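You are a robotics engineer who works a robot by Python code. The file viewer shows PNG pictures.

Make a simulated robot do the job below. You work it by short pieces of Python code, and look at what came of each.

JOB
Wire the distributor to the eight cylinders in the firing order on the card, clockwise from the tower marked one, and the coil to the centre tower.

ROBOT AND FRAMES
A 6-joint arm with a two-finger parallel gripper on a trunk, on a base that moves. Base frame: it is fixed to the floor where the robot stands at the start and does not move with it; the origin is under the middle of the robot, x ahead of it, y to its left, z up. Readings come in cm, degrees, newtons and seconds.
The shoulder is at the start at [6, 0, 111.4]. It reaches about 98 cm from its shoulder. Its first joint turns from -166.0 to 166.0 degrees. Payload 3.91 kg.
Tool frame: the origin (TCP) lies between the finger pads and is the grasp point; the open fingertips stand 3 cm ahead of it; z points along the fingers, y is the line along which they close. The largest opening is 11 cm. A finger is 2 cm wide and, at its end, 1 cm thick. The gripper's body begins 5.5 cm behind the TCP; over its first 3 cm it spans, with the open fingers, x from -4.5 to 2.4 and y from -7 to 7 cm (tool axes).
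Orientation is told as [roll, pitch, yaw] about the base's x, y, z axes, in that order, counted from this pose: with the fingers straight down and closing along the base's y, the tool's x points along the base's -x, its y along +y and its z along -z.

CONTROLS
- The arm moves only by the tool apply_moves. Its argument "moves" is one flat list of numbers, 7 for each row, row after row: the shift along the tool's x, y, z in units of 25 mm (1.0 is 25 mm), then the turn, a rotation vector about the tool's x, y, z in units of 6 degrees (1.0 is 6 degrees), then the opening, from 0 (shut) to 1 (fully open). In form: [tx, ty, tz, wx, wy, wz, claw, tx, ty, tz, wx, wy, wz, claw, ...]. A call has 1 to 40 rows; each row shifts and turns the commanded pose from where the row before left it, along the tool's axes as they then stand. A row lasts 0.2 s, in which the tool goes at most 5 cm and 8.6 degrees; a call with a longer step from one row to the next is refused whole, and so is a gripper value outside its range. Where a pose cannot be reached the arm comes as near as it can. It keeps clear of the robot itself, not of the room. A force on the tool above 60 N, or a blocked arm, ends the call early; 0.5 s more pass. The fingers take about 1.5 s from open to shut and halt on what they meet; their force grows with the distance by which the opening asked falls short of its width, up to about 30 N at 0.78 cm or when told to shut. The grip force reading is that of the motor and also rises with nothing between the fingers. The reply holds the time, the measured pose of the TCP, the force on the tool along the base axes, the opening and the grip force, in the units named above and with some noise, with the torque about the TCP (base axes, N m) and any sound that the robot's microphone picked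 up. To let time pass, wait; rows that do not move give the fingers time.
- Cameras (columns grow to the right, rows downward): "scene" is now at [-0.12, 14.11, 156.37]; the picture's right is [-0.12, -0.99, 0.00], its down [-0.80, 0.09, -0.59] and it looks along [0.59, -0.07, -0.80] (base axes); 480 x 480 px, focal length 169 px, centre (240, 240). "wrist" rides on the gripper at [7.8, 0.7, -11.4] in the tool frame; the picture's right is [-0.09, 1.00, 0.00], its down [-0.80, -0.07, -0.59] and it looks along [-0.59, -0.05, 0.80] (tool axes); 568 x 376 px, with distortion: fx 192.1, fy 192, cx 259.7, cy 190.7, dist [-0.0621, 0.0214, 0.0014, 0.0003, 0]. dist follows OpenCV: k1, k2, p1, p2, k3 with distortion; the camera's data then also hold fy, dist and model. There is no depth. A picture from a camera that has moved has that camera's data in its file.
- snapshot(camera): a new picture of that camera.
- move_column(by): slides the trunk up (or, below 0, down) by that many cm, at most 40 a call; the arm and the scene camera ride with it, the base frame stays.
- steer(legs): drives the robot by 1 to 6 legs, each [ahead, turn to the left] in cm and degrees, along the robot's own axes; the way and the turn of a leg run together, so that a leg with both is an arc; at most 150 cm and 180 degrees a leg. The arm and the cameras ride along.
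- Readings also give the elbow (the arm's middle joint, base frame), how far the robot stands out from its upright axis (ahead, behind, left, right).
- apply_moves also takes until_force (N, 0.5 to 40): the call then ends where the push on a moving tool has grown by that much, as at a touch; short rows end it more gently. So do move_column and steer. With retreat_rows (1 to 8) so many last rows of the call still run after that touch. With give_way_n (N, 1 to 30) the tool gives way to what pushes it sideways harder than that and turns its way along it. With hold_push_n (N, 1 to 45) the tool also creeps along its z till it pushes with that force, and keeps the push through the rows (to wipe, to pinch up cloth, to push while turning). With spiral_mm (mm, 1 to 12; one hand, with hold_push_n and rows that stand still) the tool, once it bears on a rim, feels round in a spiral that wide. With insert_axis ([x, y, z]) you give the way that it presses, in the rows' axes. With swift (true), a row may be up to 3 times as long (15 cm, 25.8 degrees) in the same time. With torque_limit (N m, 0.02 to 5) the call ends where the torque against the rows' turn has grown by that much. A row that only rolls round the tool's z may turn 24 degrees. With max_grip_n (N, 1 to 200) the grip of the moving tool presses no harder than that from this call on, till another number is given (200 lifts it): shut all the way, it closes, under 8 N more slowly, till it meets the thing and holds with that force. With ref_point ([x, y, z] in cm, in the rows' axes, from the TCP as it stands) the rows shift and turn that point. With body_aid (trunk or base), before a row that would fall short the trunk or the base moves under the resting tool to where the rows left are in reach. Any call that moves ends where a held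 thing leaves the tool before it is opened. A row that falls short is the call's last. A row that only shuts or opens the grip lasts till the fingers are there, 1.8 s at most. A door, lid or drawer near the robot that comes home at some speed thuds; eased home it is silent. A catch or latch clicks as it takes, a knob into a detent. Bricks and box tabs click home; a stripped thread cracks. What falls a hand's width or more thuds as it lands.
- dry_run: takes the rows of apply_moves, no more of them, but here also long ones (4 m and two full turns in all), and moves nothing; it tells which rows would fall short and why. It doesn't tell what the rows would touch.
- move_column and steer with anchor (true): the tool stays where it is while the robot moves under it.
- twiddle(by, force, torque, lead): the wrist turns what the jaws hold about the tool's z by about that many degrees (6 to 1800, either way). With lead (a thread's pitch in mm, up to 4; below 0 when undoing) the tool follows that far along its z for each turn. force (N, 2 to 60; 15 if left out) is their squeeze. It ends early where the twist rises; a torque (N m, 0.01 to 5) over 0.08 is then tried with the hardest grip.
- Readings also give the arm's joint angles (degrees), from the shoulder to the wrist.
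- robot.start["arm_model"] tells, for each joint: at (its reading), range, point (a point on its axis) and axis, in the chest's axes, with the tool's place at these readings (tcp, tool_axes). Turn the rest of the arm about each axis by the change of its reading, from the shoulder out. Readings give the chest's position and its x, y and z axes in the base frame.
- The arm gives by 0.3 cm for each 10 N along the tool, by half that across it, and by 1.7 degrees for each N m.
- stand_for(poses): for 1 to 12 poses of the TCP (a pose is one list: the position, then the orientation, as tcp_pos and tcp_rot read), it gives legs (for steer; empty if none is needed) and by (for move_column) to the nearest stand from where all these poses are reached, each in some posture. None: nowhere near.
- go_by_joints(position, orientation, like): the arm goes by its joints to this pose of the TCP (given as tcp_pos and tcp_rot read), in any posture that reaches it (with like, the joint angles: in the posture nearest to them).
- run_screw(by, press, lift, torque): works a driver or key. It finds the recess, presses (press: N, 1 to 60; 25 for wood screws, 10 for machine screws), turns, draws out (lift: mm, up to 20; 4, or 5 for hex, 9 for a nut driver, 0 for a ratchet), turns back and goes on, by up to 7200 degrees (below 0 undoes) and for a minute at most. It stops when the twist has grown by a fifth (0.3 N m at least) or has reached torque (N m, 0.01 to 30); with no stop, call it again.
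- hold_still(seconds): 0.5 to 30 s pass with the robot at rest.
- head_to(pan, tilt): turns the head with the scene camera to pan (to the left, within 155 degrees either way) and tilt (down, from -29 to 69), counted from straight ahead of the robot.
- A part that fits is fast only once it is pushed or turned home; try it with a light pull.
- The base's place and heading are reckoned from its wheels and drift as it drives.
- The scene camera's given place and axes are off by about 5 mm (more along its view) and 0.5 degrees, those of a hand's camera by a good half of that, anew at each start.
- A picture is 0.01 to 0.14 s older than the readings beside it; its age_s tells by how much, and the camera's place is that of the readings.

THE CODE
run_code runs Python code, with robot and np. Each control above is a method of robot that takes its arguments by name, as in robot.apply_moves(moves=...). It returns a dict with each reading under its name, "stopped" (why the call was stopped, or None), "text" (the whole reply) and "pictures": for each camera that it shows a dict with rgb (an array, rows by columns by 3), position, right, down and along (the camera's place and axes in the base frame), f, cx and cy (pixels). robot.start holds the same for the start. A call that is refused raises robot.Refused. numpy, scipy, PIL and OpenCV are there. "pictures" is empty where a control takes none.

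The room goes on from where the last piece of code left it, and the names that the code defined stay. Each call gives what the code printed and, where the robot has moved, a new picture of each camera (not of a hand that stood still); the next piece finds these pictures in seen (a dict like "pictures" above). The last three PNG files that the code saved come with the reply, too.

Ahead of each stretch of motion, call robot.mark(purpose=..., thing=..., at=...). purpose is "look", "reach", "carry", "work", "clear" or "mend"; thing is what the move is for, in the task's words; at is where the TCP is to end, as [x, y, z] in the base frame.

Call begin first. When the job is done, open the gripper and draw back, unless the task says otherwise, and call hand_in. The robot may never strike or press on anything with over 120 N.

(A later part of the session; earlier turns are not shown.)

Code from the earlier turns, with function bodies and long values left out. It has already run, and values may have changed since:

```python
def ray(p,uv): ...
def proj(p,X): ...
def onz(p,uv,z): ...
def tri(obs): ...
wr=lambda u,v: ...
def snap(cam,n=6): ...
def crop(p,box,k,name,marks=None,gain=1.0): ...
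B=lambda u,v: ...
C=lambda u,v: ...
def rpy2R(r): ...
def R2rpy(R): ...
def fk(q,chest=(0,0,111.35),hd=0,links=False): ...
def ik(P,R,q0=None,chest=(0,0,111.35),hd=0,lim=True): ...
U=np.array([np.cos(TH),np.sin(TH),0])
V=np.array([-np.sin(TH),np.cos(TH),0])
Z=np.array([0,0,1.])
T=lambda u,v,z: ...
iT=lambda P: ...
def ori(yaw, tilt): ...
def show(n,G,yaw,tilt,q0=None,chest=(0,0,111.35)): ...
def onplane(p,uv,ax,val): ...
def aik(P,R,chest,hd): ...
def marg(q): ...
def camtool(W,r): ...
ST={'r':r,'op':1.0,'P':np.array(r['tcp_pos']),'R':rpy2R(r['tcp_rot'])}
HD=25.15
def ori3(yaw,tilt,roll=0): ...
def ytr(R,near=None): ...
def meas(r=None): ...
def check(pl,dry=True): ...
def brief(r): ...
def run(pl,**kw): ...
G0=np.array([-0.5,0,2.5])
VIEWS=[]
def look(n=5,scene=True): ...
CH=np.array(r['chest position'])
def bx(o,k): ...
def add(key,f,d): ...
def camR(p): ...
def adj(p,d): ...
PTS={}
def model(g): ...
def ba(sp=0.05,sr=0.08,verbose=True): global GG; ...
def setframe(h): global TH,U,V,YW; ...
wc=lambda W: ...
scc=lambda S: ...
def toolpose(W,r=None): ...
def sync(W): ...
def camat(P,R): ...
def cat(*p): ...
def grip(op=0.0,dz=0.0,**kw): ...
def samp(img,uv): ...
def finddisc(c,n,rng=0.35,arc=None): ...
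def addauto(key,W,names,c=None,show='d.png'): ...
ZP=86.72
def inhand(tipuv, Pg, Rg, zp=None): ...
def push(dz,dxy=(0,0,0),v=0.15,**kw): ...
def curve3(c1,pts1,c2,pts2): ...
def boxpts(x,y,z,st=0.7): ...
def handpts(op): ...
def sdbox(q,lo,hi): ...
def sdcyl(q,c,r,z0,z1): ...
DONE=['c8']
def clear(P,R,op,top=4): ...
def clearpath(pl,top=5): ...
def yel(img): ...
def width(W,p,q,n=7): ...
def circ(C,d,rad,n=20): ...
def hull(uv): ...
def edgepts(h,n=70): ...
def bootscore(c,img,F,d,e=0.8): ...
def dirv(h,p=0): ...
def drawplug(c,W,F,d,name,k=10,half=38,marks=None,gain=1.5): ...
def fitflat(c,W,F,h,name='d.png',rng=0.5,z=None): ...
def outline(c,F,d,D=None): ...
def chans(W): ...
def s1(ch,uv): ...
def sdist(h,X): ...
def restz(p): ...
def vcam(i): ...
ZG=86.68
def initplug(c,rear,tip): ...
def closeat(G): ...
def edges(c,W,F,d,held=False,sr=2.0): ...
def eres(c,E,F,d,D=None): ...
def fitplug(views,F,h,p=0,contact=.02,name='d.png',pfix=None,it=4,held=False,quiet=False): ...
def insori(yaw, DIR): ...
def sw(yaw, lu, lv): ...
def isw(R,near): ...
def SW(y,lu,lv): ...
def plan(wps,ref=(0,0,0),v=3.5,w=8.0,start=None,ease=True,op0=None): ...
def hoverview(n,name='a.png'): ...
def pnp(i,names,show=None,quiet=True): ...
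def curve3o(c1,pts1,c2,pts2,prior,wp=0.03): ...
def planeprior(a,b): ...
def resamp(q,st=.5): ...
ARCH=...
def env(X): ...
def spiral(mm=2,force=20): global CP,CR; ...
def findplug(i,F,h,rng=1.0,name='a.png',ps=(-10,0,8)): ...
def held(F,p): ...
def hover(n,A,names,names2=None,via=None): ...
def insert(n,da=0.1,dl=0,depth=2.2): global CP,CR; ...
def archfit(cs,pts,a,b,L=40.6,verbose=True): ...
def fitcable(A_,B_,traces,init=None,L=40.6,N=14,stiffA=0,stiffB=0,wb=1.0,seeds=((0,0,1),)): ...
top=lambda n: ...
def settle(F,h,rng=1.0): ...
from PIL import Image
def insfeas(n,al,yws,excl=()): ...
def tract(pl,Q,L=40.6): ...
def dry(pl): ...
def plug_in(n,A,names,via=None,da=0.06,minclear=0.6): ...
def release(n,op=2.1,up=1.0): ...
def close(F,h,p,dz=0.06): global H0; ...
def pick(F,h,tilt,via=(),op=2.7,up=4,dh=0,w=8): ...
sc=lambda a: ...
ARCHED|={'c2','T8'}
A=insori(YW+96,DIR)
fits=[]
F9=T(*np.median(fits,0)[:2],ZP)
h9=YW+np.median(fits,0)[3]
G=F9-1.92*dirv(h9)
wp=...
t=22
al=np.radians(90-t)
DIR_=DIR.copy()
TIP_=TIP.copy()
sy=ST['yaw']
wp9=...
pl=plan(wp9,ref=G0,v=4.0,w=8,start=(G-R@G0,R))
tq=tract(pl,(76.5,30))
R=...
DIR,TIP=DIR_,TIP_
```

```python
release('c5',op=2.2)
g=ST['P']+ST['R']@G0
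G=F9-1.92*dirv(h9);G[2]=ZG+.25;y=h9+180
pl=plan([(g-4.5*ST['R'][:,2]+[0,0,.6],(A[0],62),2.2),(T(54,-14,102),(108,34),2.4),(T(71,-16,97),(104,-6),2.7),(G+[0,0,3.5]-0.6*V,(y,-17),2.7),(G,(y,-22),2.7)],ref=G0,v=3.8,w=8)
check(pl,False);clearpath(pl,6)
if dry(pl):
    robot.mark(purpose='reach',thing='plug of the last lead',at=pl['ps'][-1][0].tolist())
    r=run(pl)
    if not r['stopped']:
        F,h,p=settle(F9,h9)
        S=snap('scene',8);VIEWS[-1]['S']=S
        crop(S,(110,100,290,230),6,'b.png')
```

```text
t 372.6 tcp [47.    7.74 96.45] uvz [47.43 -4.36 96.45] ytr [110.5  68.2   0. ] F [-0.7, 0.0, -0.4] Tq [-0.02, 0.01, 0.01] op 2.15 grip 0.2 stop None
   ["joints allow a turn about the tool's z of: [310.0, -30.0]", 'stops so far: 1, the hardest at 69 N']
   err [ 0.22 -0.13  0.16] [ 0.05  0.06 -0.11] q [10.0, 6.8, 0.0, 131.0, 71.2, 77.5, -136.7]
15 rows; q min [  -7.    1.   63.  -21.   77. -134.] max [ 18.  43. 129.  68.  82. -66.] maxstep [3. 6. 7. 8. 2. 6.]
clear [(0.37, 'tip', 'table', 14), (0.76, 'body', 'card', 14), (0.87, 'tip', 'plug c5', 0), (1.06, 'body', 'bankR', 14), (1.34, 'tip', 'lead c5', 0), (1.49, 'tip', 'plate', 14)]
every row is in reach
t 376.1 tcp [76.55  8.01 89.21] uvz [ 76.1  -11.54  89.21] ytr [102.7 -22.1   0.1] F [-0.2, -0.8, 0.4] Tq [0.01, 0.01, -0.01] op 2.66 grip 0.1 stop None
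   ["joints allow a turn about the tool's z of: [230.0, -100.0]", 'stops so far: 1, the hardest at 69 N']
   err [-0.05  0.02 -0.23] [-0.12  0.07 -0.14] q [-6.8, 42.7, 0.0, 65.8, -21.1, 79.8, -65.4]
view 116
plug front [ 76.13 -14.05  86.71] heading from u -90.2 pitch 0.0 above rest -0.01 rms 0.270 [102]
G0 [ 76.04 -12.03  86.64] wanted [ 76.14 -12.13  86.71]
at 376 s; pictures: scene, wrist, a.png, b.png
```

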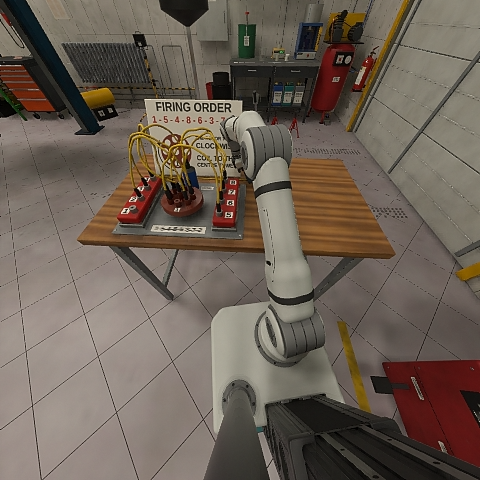

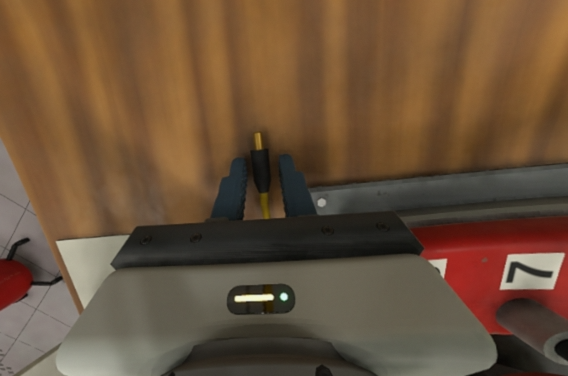

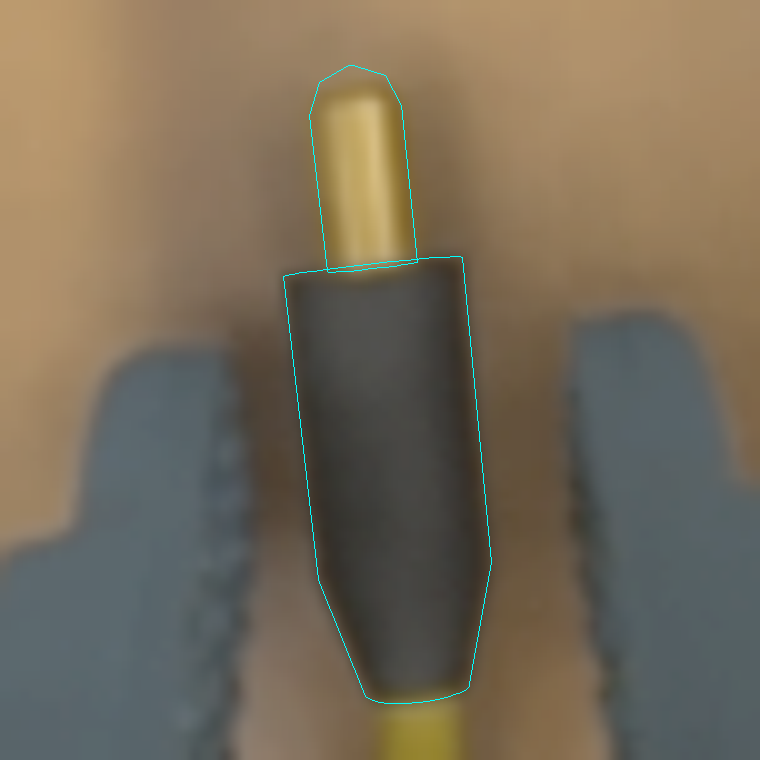

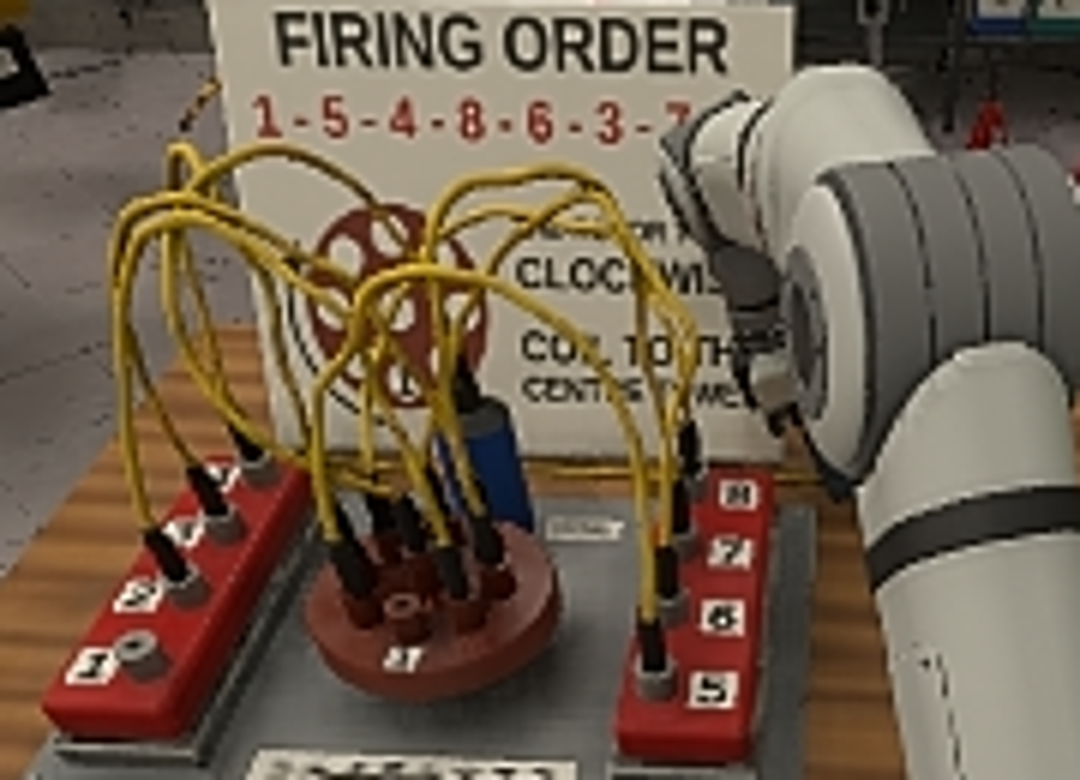

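```python
okc=close(F-0.08*dirv(h),h,0);print(okc)
cs=scc(VIEWS[116]['S']);sc6=lambda a:np.array(a,float)/6+[110,100]-.5
X5=fitcable(top('T2'),top('c5'),[(cs,sc6([(330,530),(320,460),(320,395),(350,340),(365,290),(420,268),(490,285),(570,340),(625,410),(645,500),(648,600)]),.7),(vcam(115)[0],np.array([(260,203),(257,217)]),2)],N=16,stiffA=1,stiffB=1,seeds=((0,0,1),(.4,0,1),(-.4,0,1)))
ARCH['a5']=resamp(iT(X5));ARCHED|={'c5','T2'}
A=insori(YW,DIR);LP=PTS['T1']+5.4*Z-1.2*dirv(A[0])
wp9=[(T(76,-22,94),(100,-18)),(T(73,-39,106),(90,-2)),(T(62,-51,112),(66,8)),(T(46,-50,112),(42,-2)),(T(38.5,-25,105.5),(22,-18)),(T(40,3,101.3),(15,18)),(LP,(A[0],50,0))]
pl=plan(wp9,ref=G0,v=4.0,w=8)
check(pl,False);clearpath(pl,6);tq=tract(pl,(76.5,30));print(tq[[12,16,20,-1]].round(1))
k=int(np.argmin([np.linalg.norm(P+R@G0-T(46,-50,112)) for P,R in pl['ps']]));print(k)
if okc and dry(pl):
    pl=plan(wp9[:4],ref=G0,v=4.0,w=8)
    robot.mark(purpose='carry',thing='plug of the last lead, out of the slot and to the tower marked one',at=(PTS['T1']+0.55*Z-ori3(*A)@TIP).tolist())
    r=run(pl);W,S=look();sync(W)
    Image.fromarray(W['rgb']).resize((1136,752),Image.LANCZOS).save('b.png')
    crop(S,(120,90,400,270),4,'c.png')
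```

```text
t 376.7 tcp [76.57  7.97 89.32] uvz [ 76.11 -11.59  89.32] ytr [102.8 -22.1   0.1] F [0.4, -0.4, -0.4] Tq [0.01, 0.0, -0.02] op 1.32 grip 29.9 stop None
   ["joints allow a turn about the tool's z of: [230.0, -100.0]", 'stops so far: 1, the hardest at 69 N']
   err [-0.05 -0.03  0.08] [ 0.03 -0.01  0.1 ] q [-6.8, 42.9, 0.0, 65.3, -21.1, 80.2, -65.6]
view 117
held shift [ 0.09 -0.02] FC [ 1.36 -0.02  3.41] DIR [0.93 0.   0.38] alpha 67.9 face beyond finger corner 0.53 axis over low corner 0.41
True
cost 10.3 [[51.5, 16.6, 98.6], [51.5, 16.6, 101.1], [51.6, 16.0, 103.6], [51.8, 15.3, 106.0], [52.1, 14.0, 108.2], [52.3, 12.4, 110.1], [52.4, 10.8, 112.1], [52.3, 8.6, 113.3], [52.0, 6.1, 113.3], [51.6, 3.7, 112.5], [51.2, 1.6, 111.2], [50.8, -0.2, 109.4], [50.2, -1.3, 107.2], [49.4, -1.8, 104.8], [48.6, -1.8, 102.4], [47.8, -1.7, 100.0], [47.0, -1.8, 97.6]]
37 rows; q min [-54. -15.  46. -60.  53. -90.] max [ 49.  42. 117.   8. 101.  99.] maxstep [ 8.  6.  8. 11.  6. 11.]
clear [(1.18, 'body', 'card', 0), (1.45, 'tip', 'table', 0), (2.0, 'tip', 'a5', 36), (2.08, 'tip', 'a2', 36), (2.13, 'body', 'bankR', 0), (2.47, 'tip', 'plug T2', 36)]
[[ 72.9 -21.9  75.7]
 [ 69.  -29.   49.5]
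 [ 67.7 -30.2  19.3]
 [ 59.5 -17.8 -73.8]]
17
every row is in reach
t 381.0 tcp [ 56.77 -37.35 114.55] uvz [ 45.52 -50.45 114.55] ytr [42. -2.  0.] F [0.6, 0.0, -0.5] Tq [-0.01, 0.03, 0.02] op 1.32 grip 29.9 stop None
   ["joints allow a turn about the tool's z of: [230.0, -100.0]", 'stops so far: 1, the hardest at 69 N']
   err [-0.04 -0.28  0.03] [-0.  0.  0.] q [49.2, 2.6, 0.0, 84.7, -1.8, 93.5, -66.3]
view 118
at 381 s; pictures: scene, wrist, a.png, b.png, c.png
```

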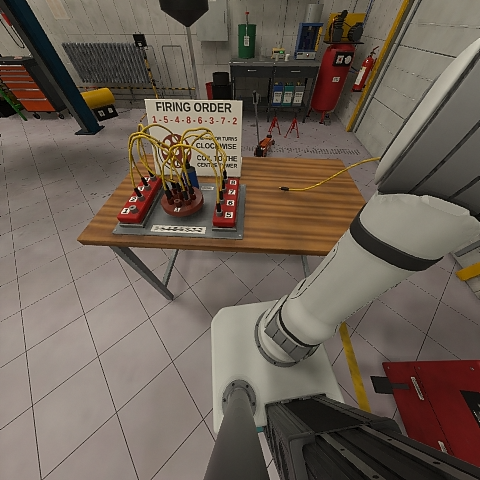

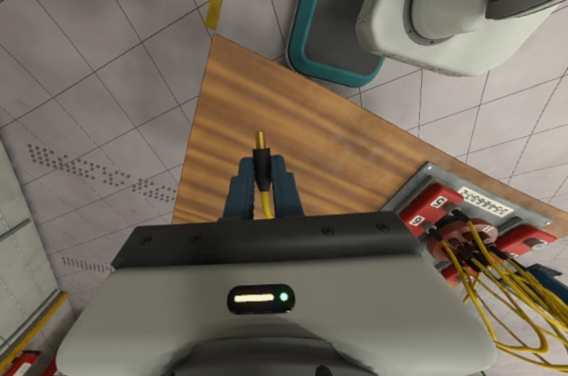

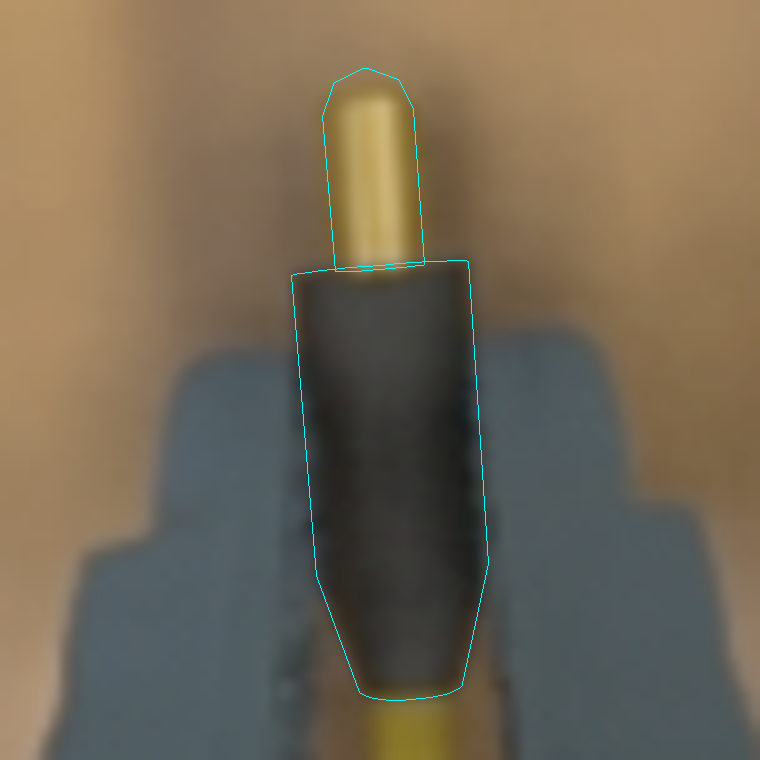

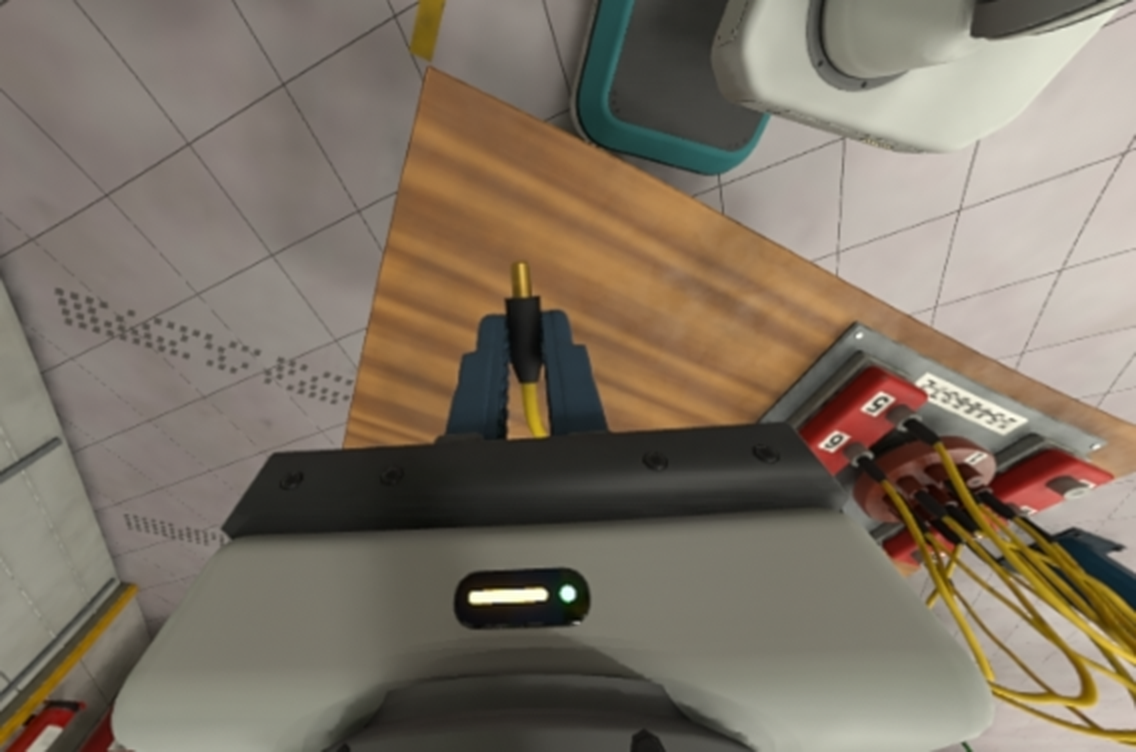

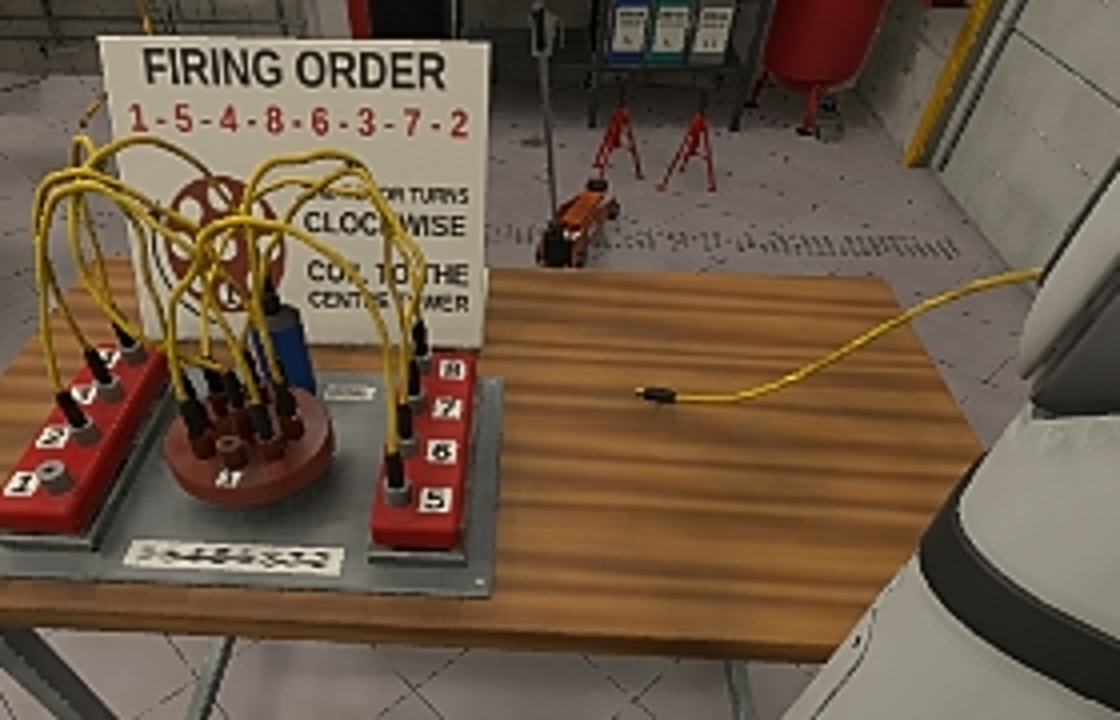

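```python
Q=iT(onz(scc(S),(288.6,189),ZP));print(Q)
pl=plan([(T(38,-42,115),(31,-22)),(T(34.5,-26,112.5),(21,-33)),(T(36,-8,105),(16,-16)),(T(41,6.5,101),(15,22)),(LP,(A[0],50,0))],ref=G0,v=4.0,w=8)
check(pl,False);clearpath(pl,6);print(tract(pl,Q[:2])[[4,8,12,-1]].round(1))
R=ori3(*A);P=PTS['T1']-1.7*Z-R@TIP;print([x for x in clear(P,R,1.9,8) if x[2]!='T1'][:6],aik(P,R,CH,HD).round(0))
pl2=cat(pl,plan([(PTS['T1']-1.7*Z,A)],ref=TIP,v=3,w=8,start=pl['ps'][-1]))
if dry(pl2):
    r=run(pl);W,S=look();sync(W)
    c=camat(ST['P'],ST['R'])
    crop(W,(0,0,480,280),3,'b.png',marks=proj(c,[PTS[n] for n in ['T1','c1']]),gain=1.4)
    crop(S,(100,90,300,250),5,'c.png')
```

```text
[ 70.41 -29.93  86.72]
22 rows; q min [-54. -12.  85. -60.  53. -63.] max [ 48.   5. 114.   7. 121.  99.] maxstep [ 7.  3.  3. 11.  8. 10.]
clear [(2.0, 'tip', 'a5', 21), (2.08, 'tip', 'a2', 21), (2.47, 'tip', 'plug T2', 21), (2.47, 'tip', 'plug T8', 21), (3.63, 'tip', 'ac', 21), (3.8, 'finger', 'a5', 21)]
[[ 64.9 -33.3   5.4]
 [ 64.6 -33.2 -25.5]
 [ 61.9 -30.6 -48.7]
 [ 56.3 -18.6 -79.6]]
[(0.75, 'tip', 'plug T8'), (0.76, 'tip', 'plug T2'), (1.07, 'tip', 'T8'), (1.08, 'tip', 'T2'), (1.65, 'tip', 'a2'), (1.66, 'tip', 'a5')] [-57.  11. 124. -89.  59. 129.]
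would fall short: row 5, 6, 7 (row 5: joint 5 at its end (1 is at the shoulder); short by 0.7 cm and 1.0 degrees; another posture of the arm reaches the last pose; with body_aid the robot looks for a place from which the rows are in reach)
at 381 s; pictures: scene, wrist
```

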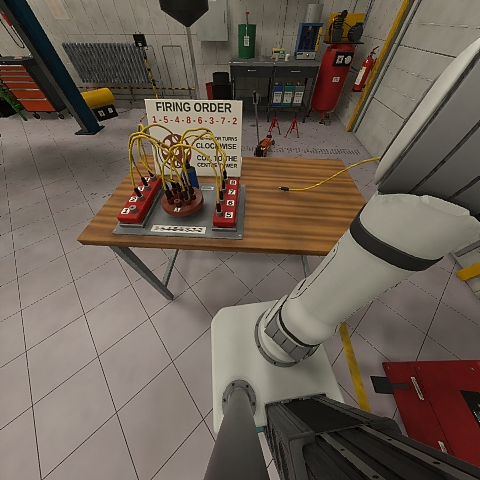

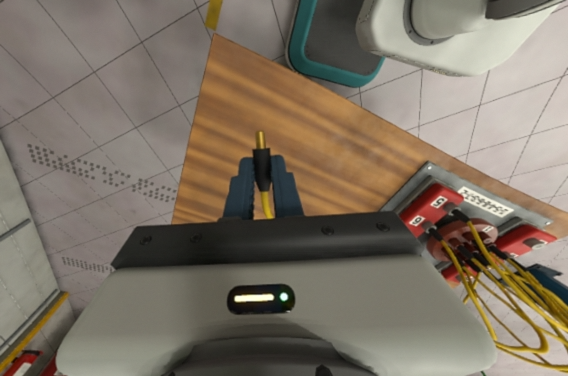

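```python
pl=plan([(T(38,-42,114),(31,-17)),(T(35,-26,111),(21,-28)),(T(36.3,-8,104.5),(16,-15)),(T(41,6.5,101),(15,22)),(LP,(A[0],50,0))],ref=G0,v=4.0,w=8)
check(pl,False);clearpath(pl,6);print(tract(pl,Q[:2])[[4,8,12,-1]].round(1))
pl2=cat(pl,plan([(PTS['T1']-1.7*Z,A)],ref=TIP,v=3,w=8,start=pl['ps'][-1]))
if dry(pl2):
    r=run(pl);W,S=look();sync(W)
    c=camat(ST['P'],ST['R'])
    crop(W,(0,0,480,280),3,'b.png',marks=proj(c,[PTS[n] for n in ['T1','c1']]),gain=1.4)
    crop(S,(100,90,300,250),5,'c.png')
```

```text
22 rows; q min [-54. -13.  86. -60.  53. -63.] max [ 48.   5. 114.   7. 115.  99.] maxstep [ 7.  4.  3. 11.  8. 10.]
clear [(2.0, 'tip', 'a5', 21), (2.08, 'tip', 'a2', 21), (2.47, 'tip', 'plug T2', 21), (2.47, 'tip', 'plug T8', 21), (3.63, 'tip', 'ac', 21), (3.8, 'finger', 'a5', 21)]
[[ 65.6 -32.9   5.4]
 [ 65.6 -32.9 -24.8]
 [ 62.7 -30.3 -47.8]
 [ 56.9 -18.5 -78.5]]
every row is in reach
t 386.1 tcp [ 41.78  25.14 101.59] uvz [ 46.77  13.8  101.59] ytr [14.5 50.1  0.3] F [-0.9, 0.1, 0.2] Tq [0.03, 0.02, -0.04] op 1.32 grip 30.3 stop None
   ["joints allow a turn about the tool's z of: [70.0, -270.0]", 'stops so far: 1, the hardest at 69 N']
   err [-0.05  0.27 -0.01] [ 0.27 -0.03 -0.09] q [-53.7, 4.6, 0.0, 114.0, -59.8, 53.1, 99.1]
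view 119
at 387 s; pictures: scene, wrist, b.png, c.png
```

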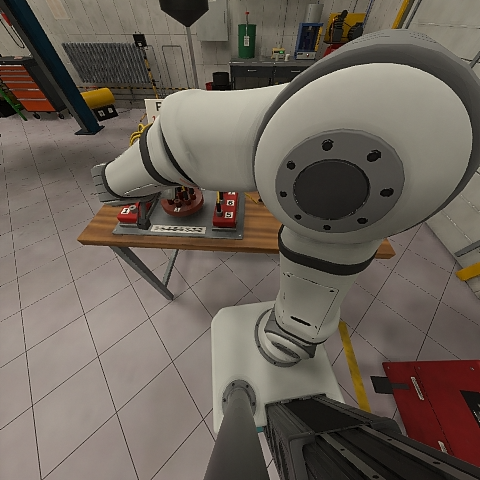

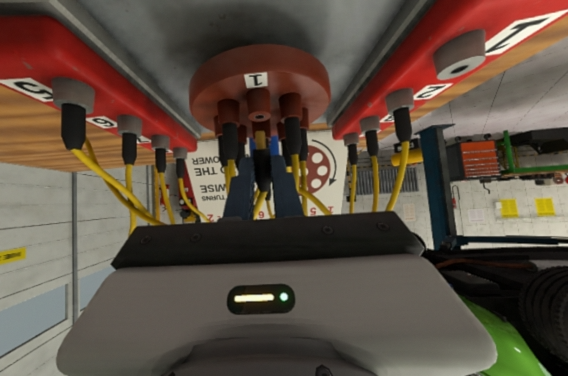

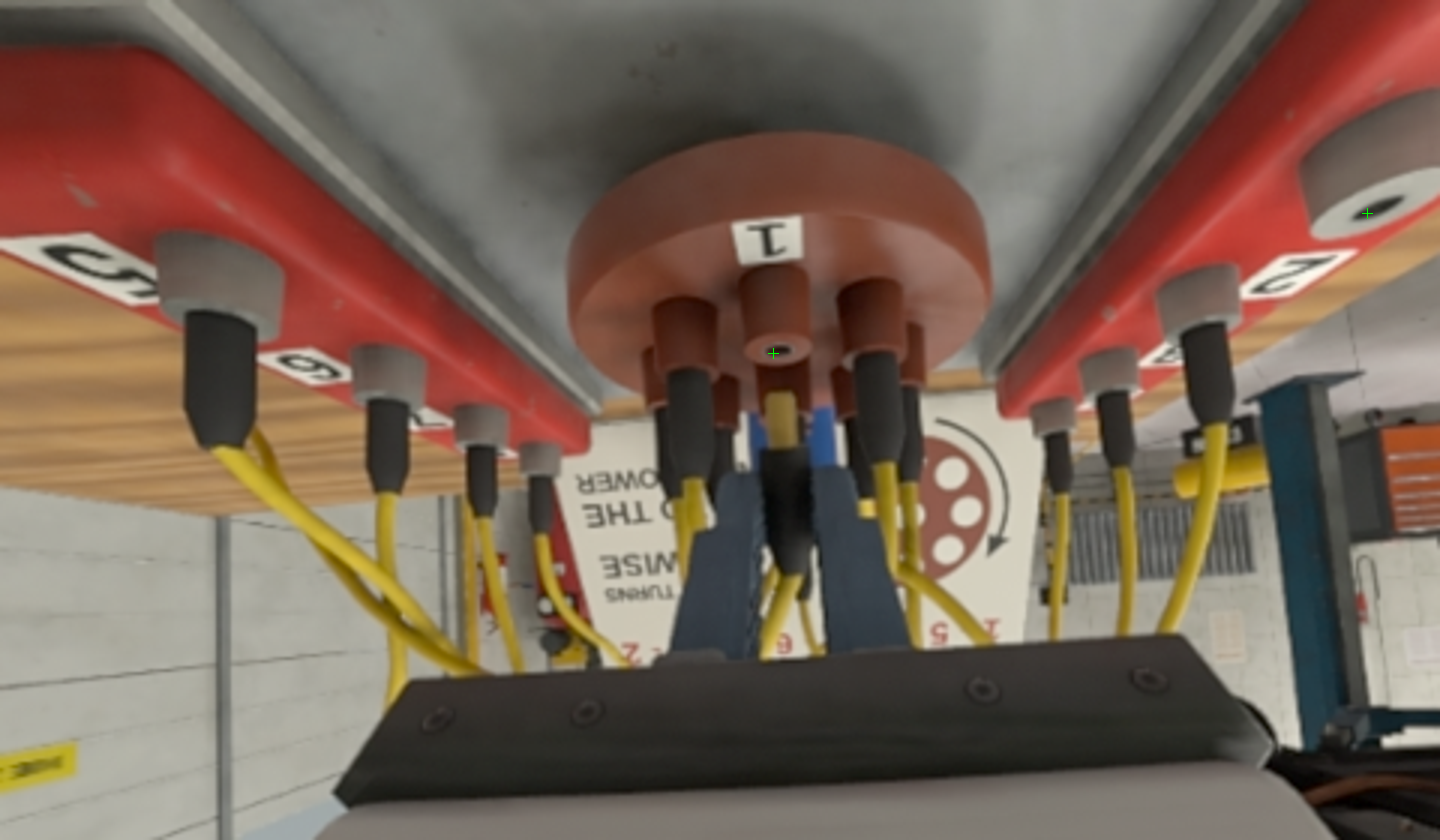

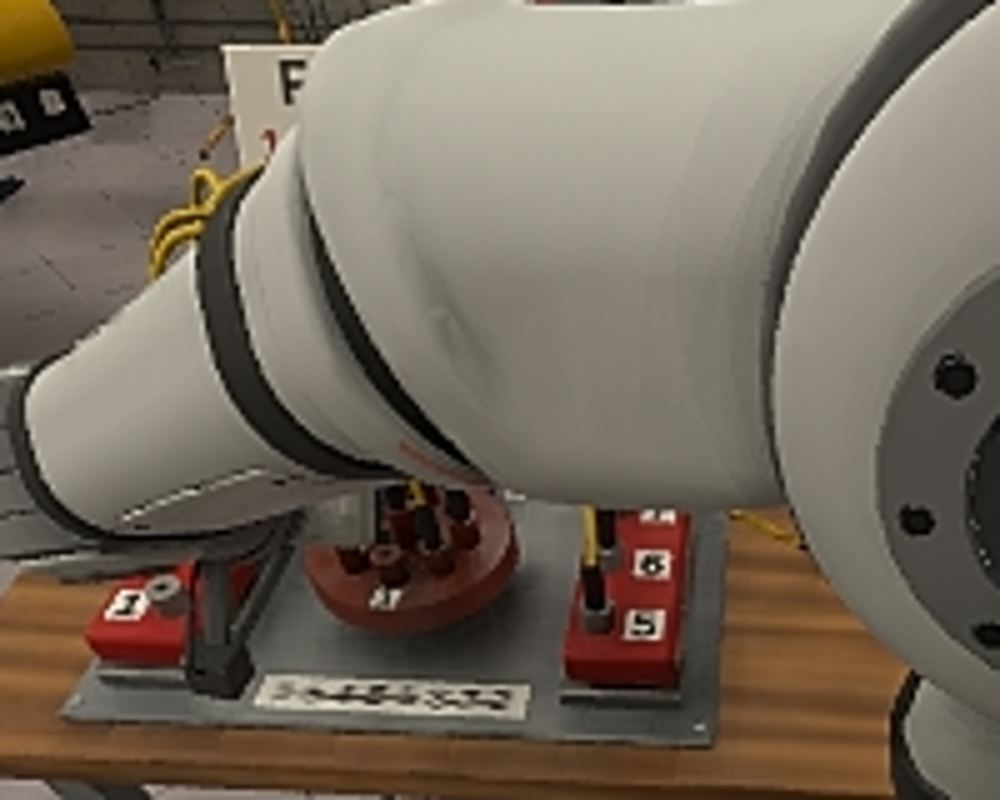

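```python
ok=plug_in('T1',A,['T1','c1'],da=0.12)
```

```text
pnp shift uvz [ 0.06 -0.17  0.04] [ 0.03 -0.   -0.05] {'T1': 0.0, 'c1': 0.0}
6 rows; q min [-57.   5. 115. -87.  53. 102.] max [-54.   9. 122. -63.  59. 125.] maxstep [1. 1. 2. 6. 2. 6.]
clear [(1.12, 'tip', 'plug T8', 5), (1.13, 'tip', 'plug T2', 5), (1.27, 'tip', 'a2', 5), (1.3, 'tip', 'a5', 5), (2.64, 'tip', 'T1', 5)]
t 391.8 tcp [42.4  25.05 99.53] uvz [47.35 13.55 99.53] ytr [14.7 68.  -0.5] F [0.2, 0.1, -0.5] Tq [0.01, 0.07, 0.02] op 1.32 grip 29.9 stop None
   ["joints allow a turn about the tool's z of: [40.0, -290.0]", 'stops so far: 1, the hardest at 69 N']
   err [-0.31 -0.04 -0.1 ] [-0.48 -0.23  0.1 ] q [-57.0, 8.7, 0.0, 122.0, -86.3, 59.2, 124.7]
view 120
tip - socket [ 0.12 -0.    0.55]
read [-0.11 -0.03  0.51]
t 393.7 tcp [42.61 25.18 98.52] uvz [47.58 13.63 98.52] ytr [14.8 68.3 -0.3] F [-0.9, 1.4, 5.4] Tq [0.13, -0.07, 0.03] op 1.32 grip 30.2 stop None
   ["joints allow a turn about the tool's z of: [40.0, -300.0]", 'stops so far: 1, the hardest at 69 N']
   err [-0.1   0.09  0.44] [-0.19 -0.46  0.16] q [-56.9, 9.9, 0.0, 123.1, -88.2, 59.0, 127.7]
tip [ 0.07  0.1  -0.55]
t 395.4 tcp [42.43 25.09 97.3 ] uvz [47.38 13.58 97.3 ] ytr [14.9 69.5  0.1] F [2.9, 2.6, 23.5] Tq [0.21, -0.58, 0.04] op 1.32 grip 30.0 stop None
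   ["joints allow a turn about the tool's z of: [40.0, -300.0]", 'heard: snap', 'stops so far: 1, the hardest at 69 N']
   err [-0.28 -0.    0.92] [ 0.47 -1.52  0.29] q [-57.1, 11.2, 0.0, 124.1, -90.6, 59.8, 131.4]
tip [-0.04  0.09 -1.71]
SNAP
view 121
tip - socket [ 0.06  0.11 -1.62]
at 395 s; pictures: scene, wrist, a.png, b.png, c.png
```

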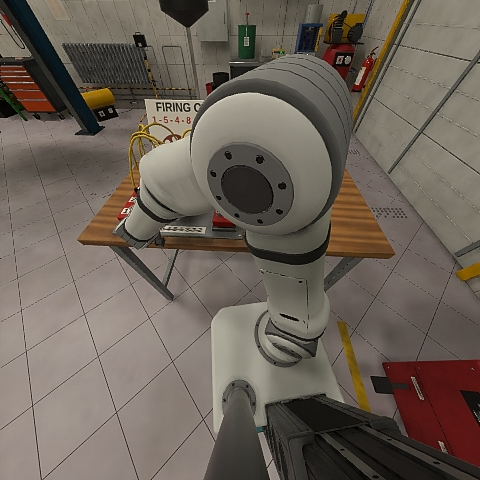

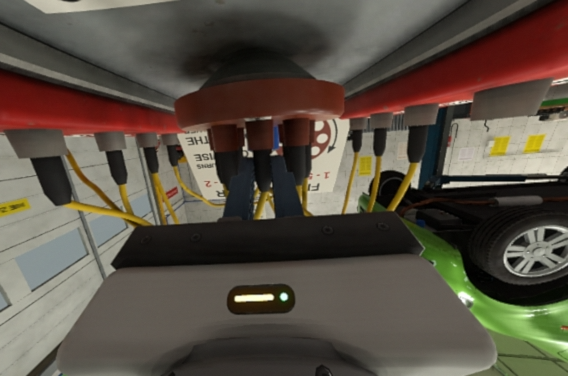

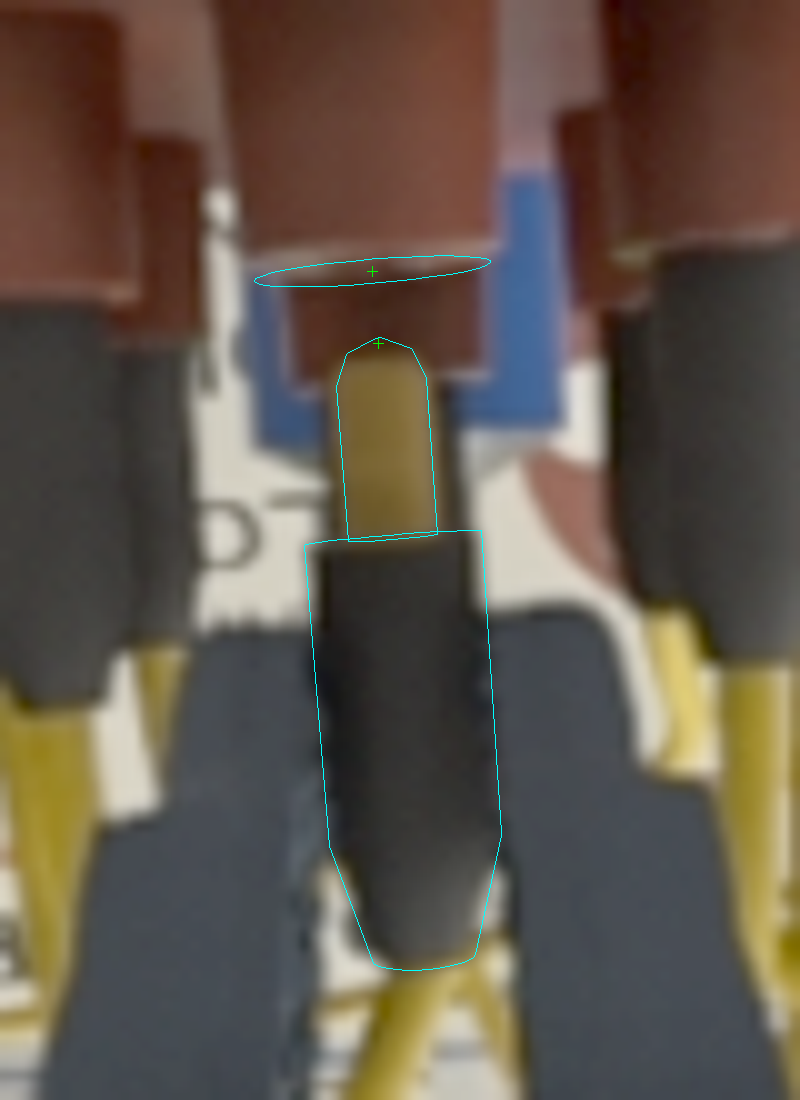

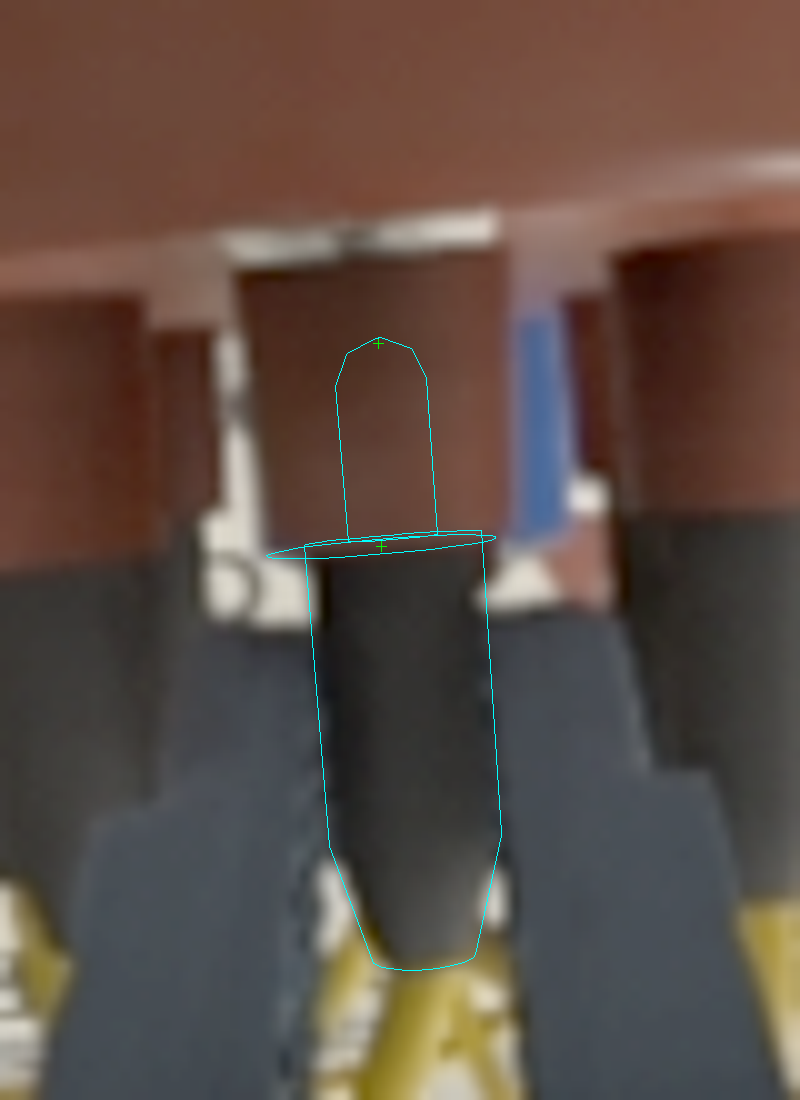

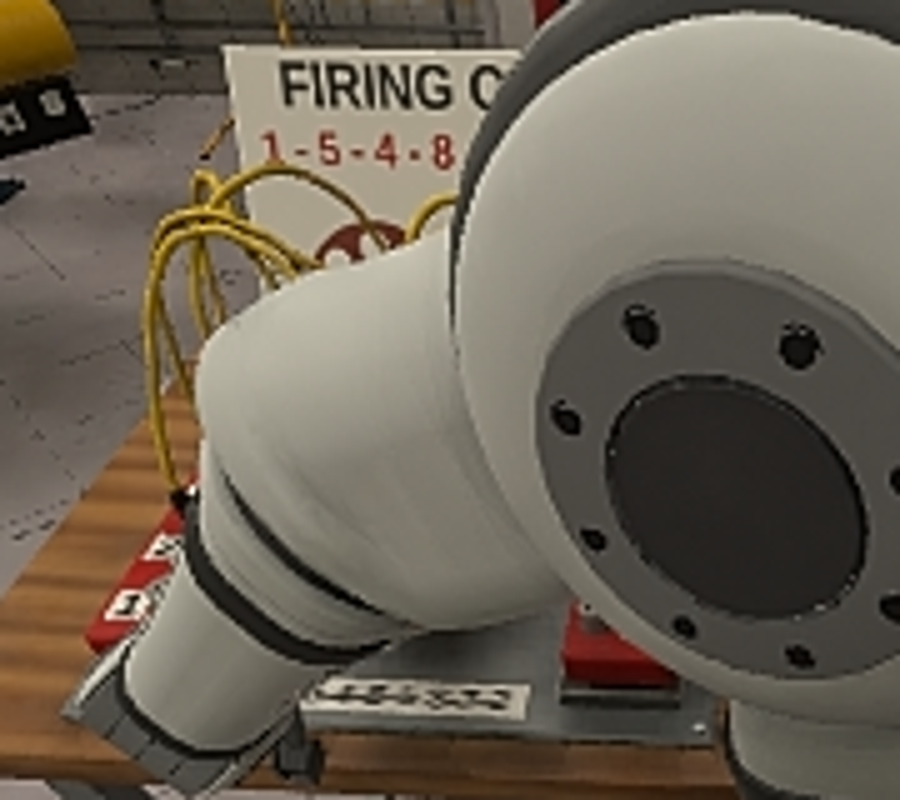

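```python
crop(VIEWS[120]['W'],(195,105,335,205),8,'c.png',gain=2.0)
release('T1',op=1.9)
G=T(57.5,-17.5,ZP);h=YW-58
g=ST['P']+ST['R']@G0;zt=ST['R'][:,2]
pl=plan([(g-4.5*zt+[0,0,.5],(A[0],60),1.9),(T(41,7,103.5),(28,24),2.3),(T(41.5,-9,105),(72,-2),2.6),(G+9*Z,(h+180,-5),2.7)],ref=G0,v=3.8,w=8)
check(pl,False);clearpath(pl,5)
if dry(pl):
    robot.mark(purpose='reach',thing='free plug of the lead from the tower marked one',at=(G+2.4*Z).tolist())
    r=run(pl);W,S=look();sync(W)
    crop(S,(120,90,300,250),5,'b.png')
    crop(W,(160,50,360,230),5,'a.png',gain=1.4)
```

```text
t 396.5 tcp [42.6  25.16 97.41] uvz [47.57 13.61 97.41] ytr [14.9 67.7 -0.3] F [-0.1, -0.3, -0.4] Tq [0.0, 0.0, -0.02] op 1.94 grip 0.0 stop None
   ["joints allow a turn about the tool's z of: [40.0, -300.0]", 'stops so far: 1, the hardest at 69 N']
   err [-0.11  0.07  0.03] [-0.35  0.12  0.26] q [-56.8, 10.6, 0.0, 123.5, -88.5, 58.6, 128.8]
23 rows; q min [ -61.  -13.  105.  -83.   56. -110.] max [  1.   9. 123.  -1.  84. 125.] maxstep [ 5.  4.  2. 11.  5. 14.]
clear [(0.68, 'tip', 'plug T1', 0), (1.22, 'tip', 'lead T1', 0), (1.67, 'tip', 'T1', 0), (1.93, 'tip', 'plug T2', 0), (2.1, 'tip', 'plug T8', 0)]
every row is in reach
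t 401.5 tcp [60.18 -2.64 98.28] uvz [ 57.57 -17.72  98.28] ytr [136.3  -5.3   0. ] F [-0.3, -0.2, 0.0] Tq [-0.02, 0.01, -0.03] op 2.63 grip 0.1 stop None
   ["joints allow a turn about the tool's z of: [280.0, -60.0]", 'stops so far: 1, the hardest at 69 N']
   err [-0.08 -0.01  0.03] [-0.21 -0.22 -0.3 ] q [0.7, 6.5, 0.0, 105.4, -5.4, 66.1, -109.9]
view 122
at 402 s; pictures: scene, wrist, c.png, b.png, a.png
```

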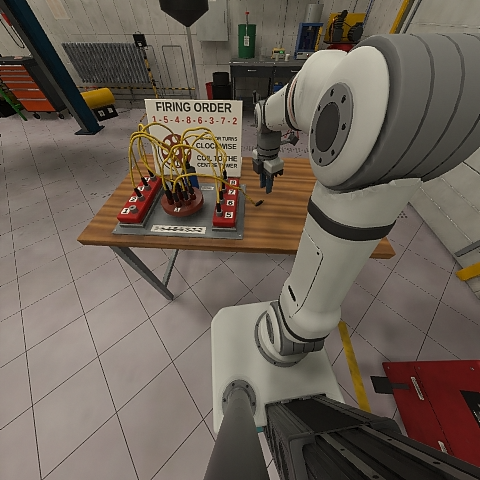

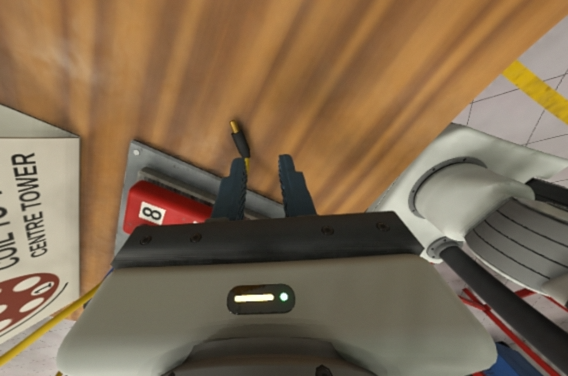

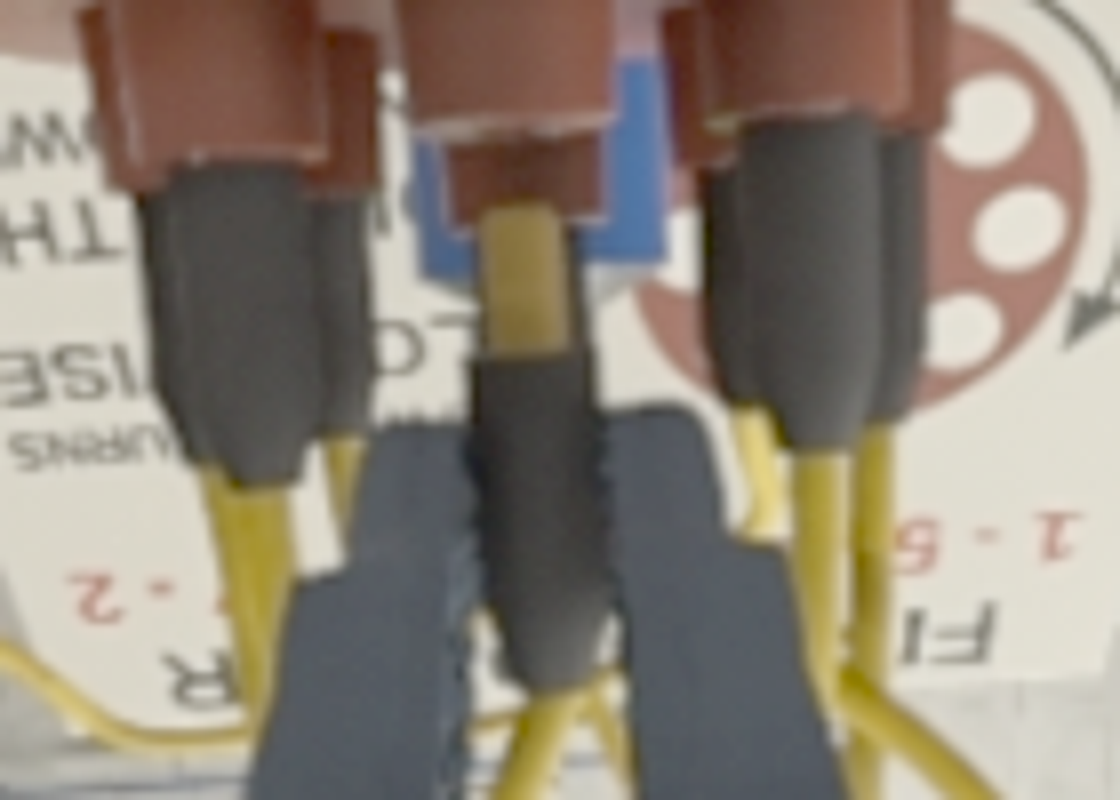

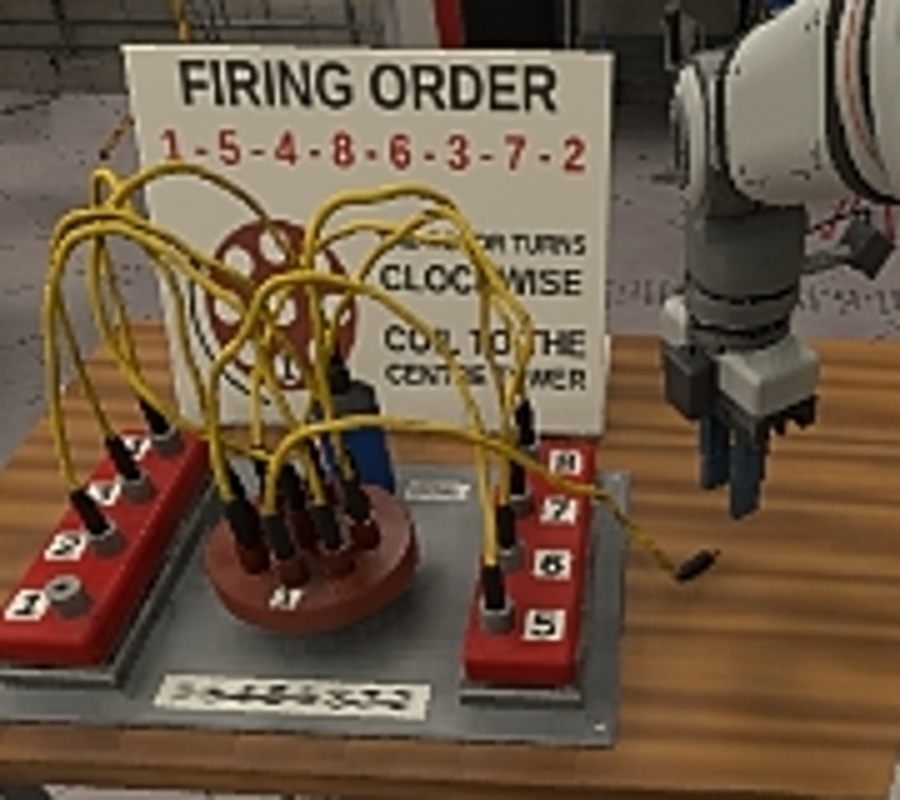

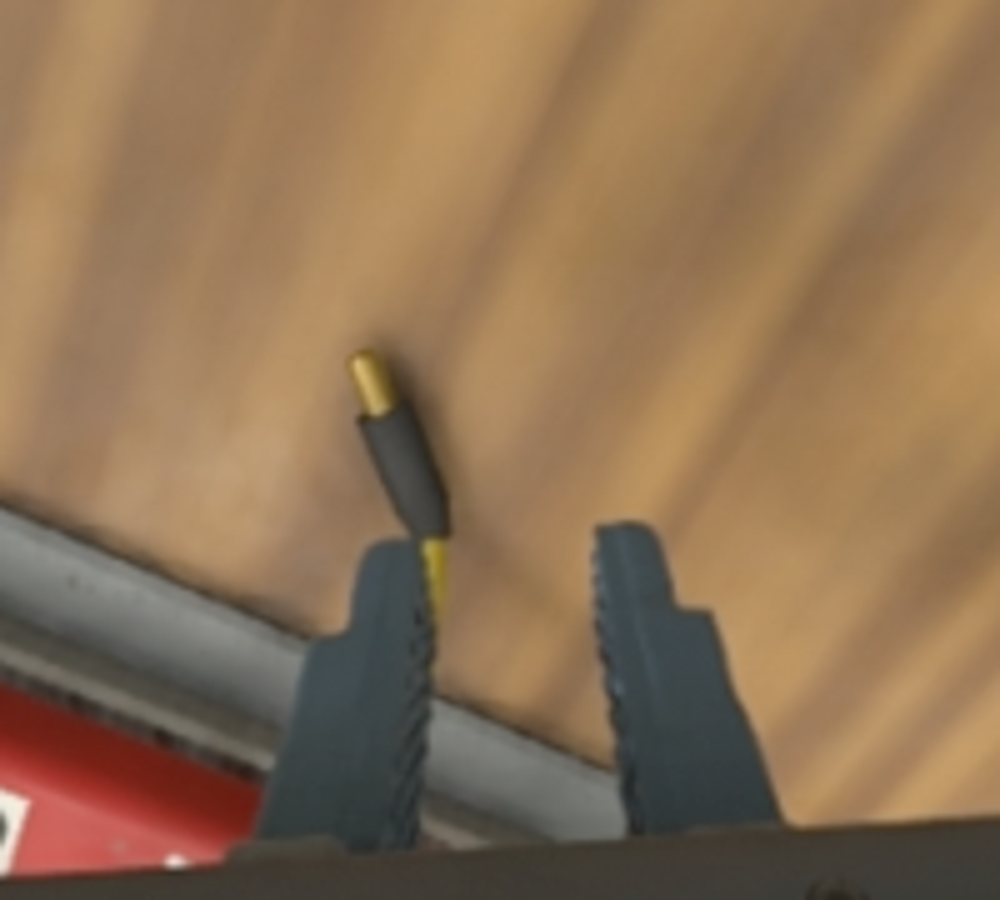

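```python
c,Wv=vcam(-1)
F,h=initplug(c,(246.5,157),(232.5,120.5))
F,h,p=findplug(-1,F,h,ps=(0,-10))
print(iT(F),h,p)
```

```text
plug front [ 60.8  -17.23  87.13] heading from u -45.2 pitch -9.2 above rest 0.01 rms 0.389 [93]
plug front [ 60.8  -17.23  87.13] heading from u -45.2 pitch -9.2 above rest 0.01 rms 0.385 [93]
[ 60.8  -17.23  87.13] -30.594085505225774 -9.18358642683554
at 402 s; pictures: a.png
```

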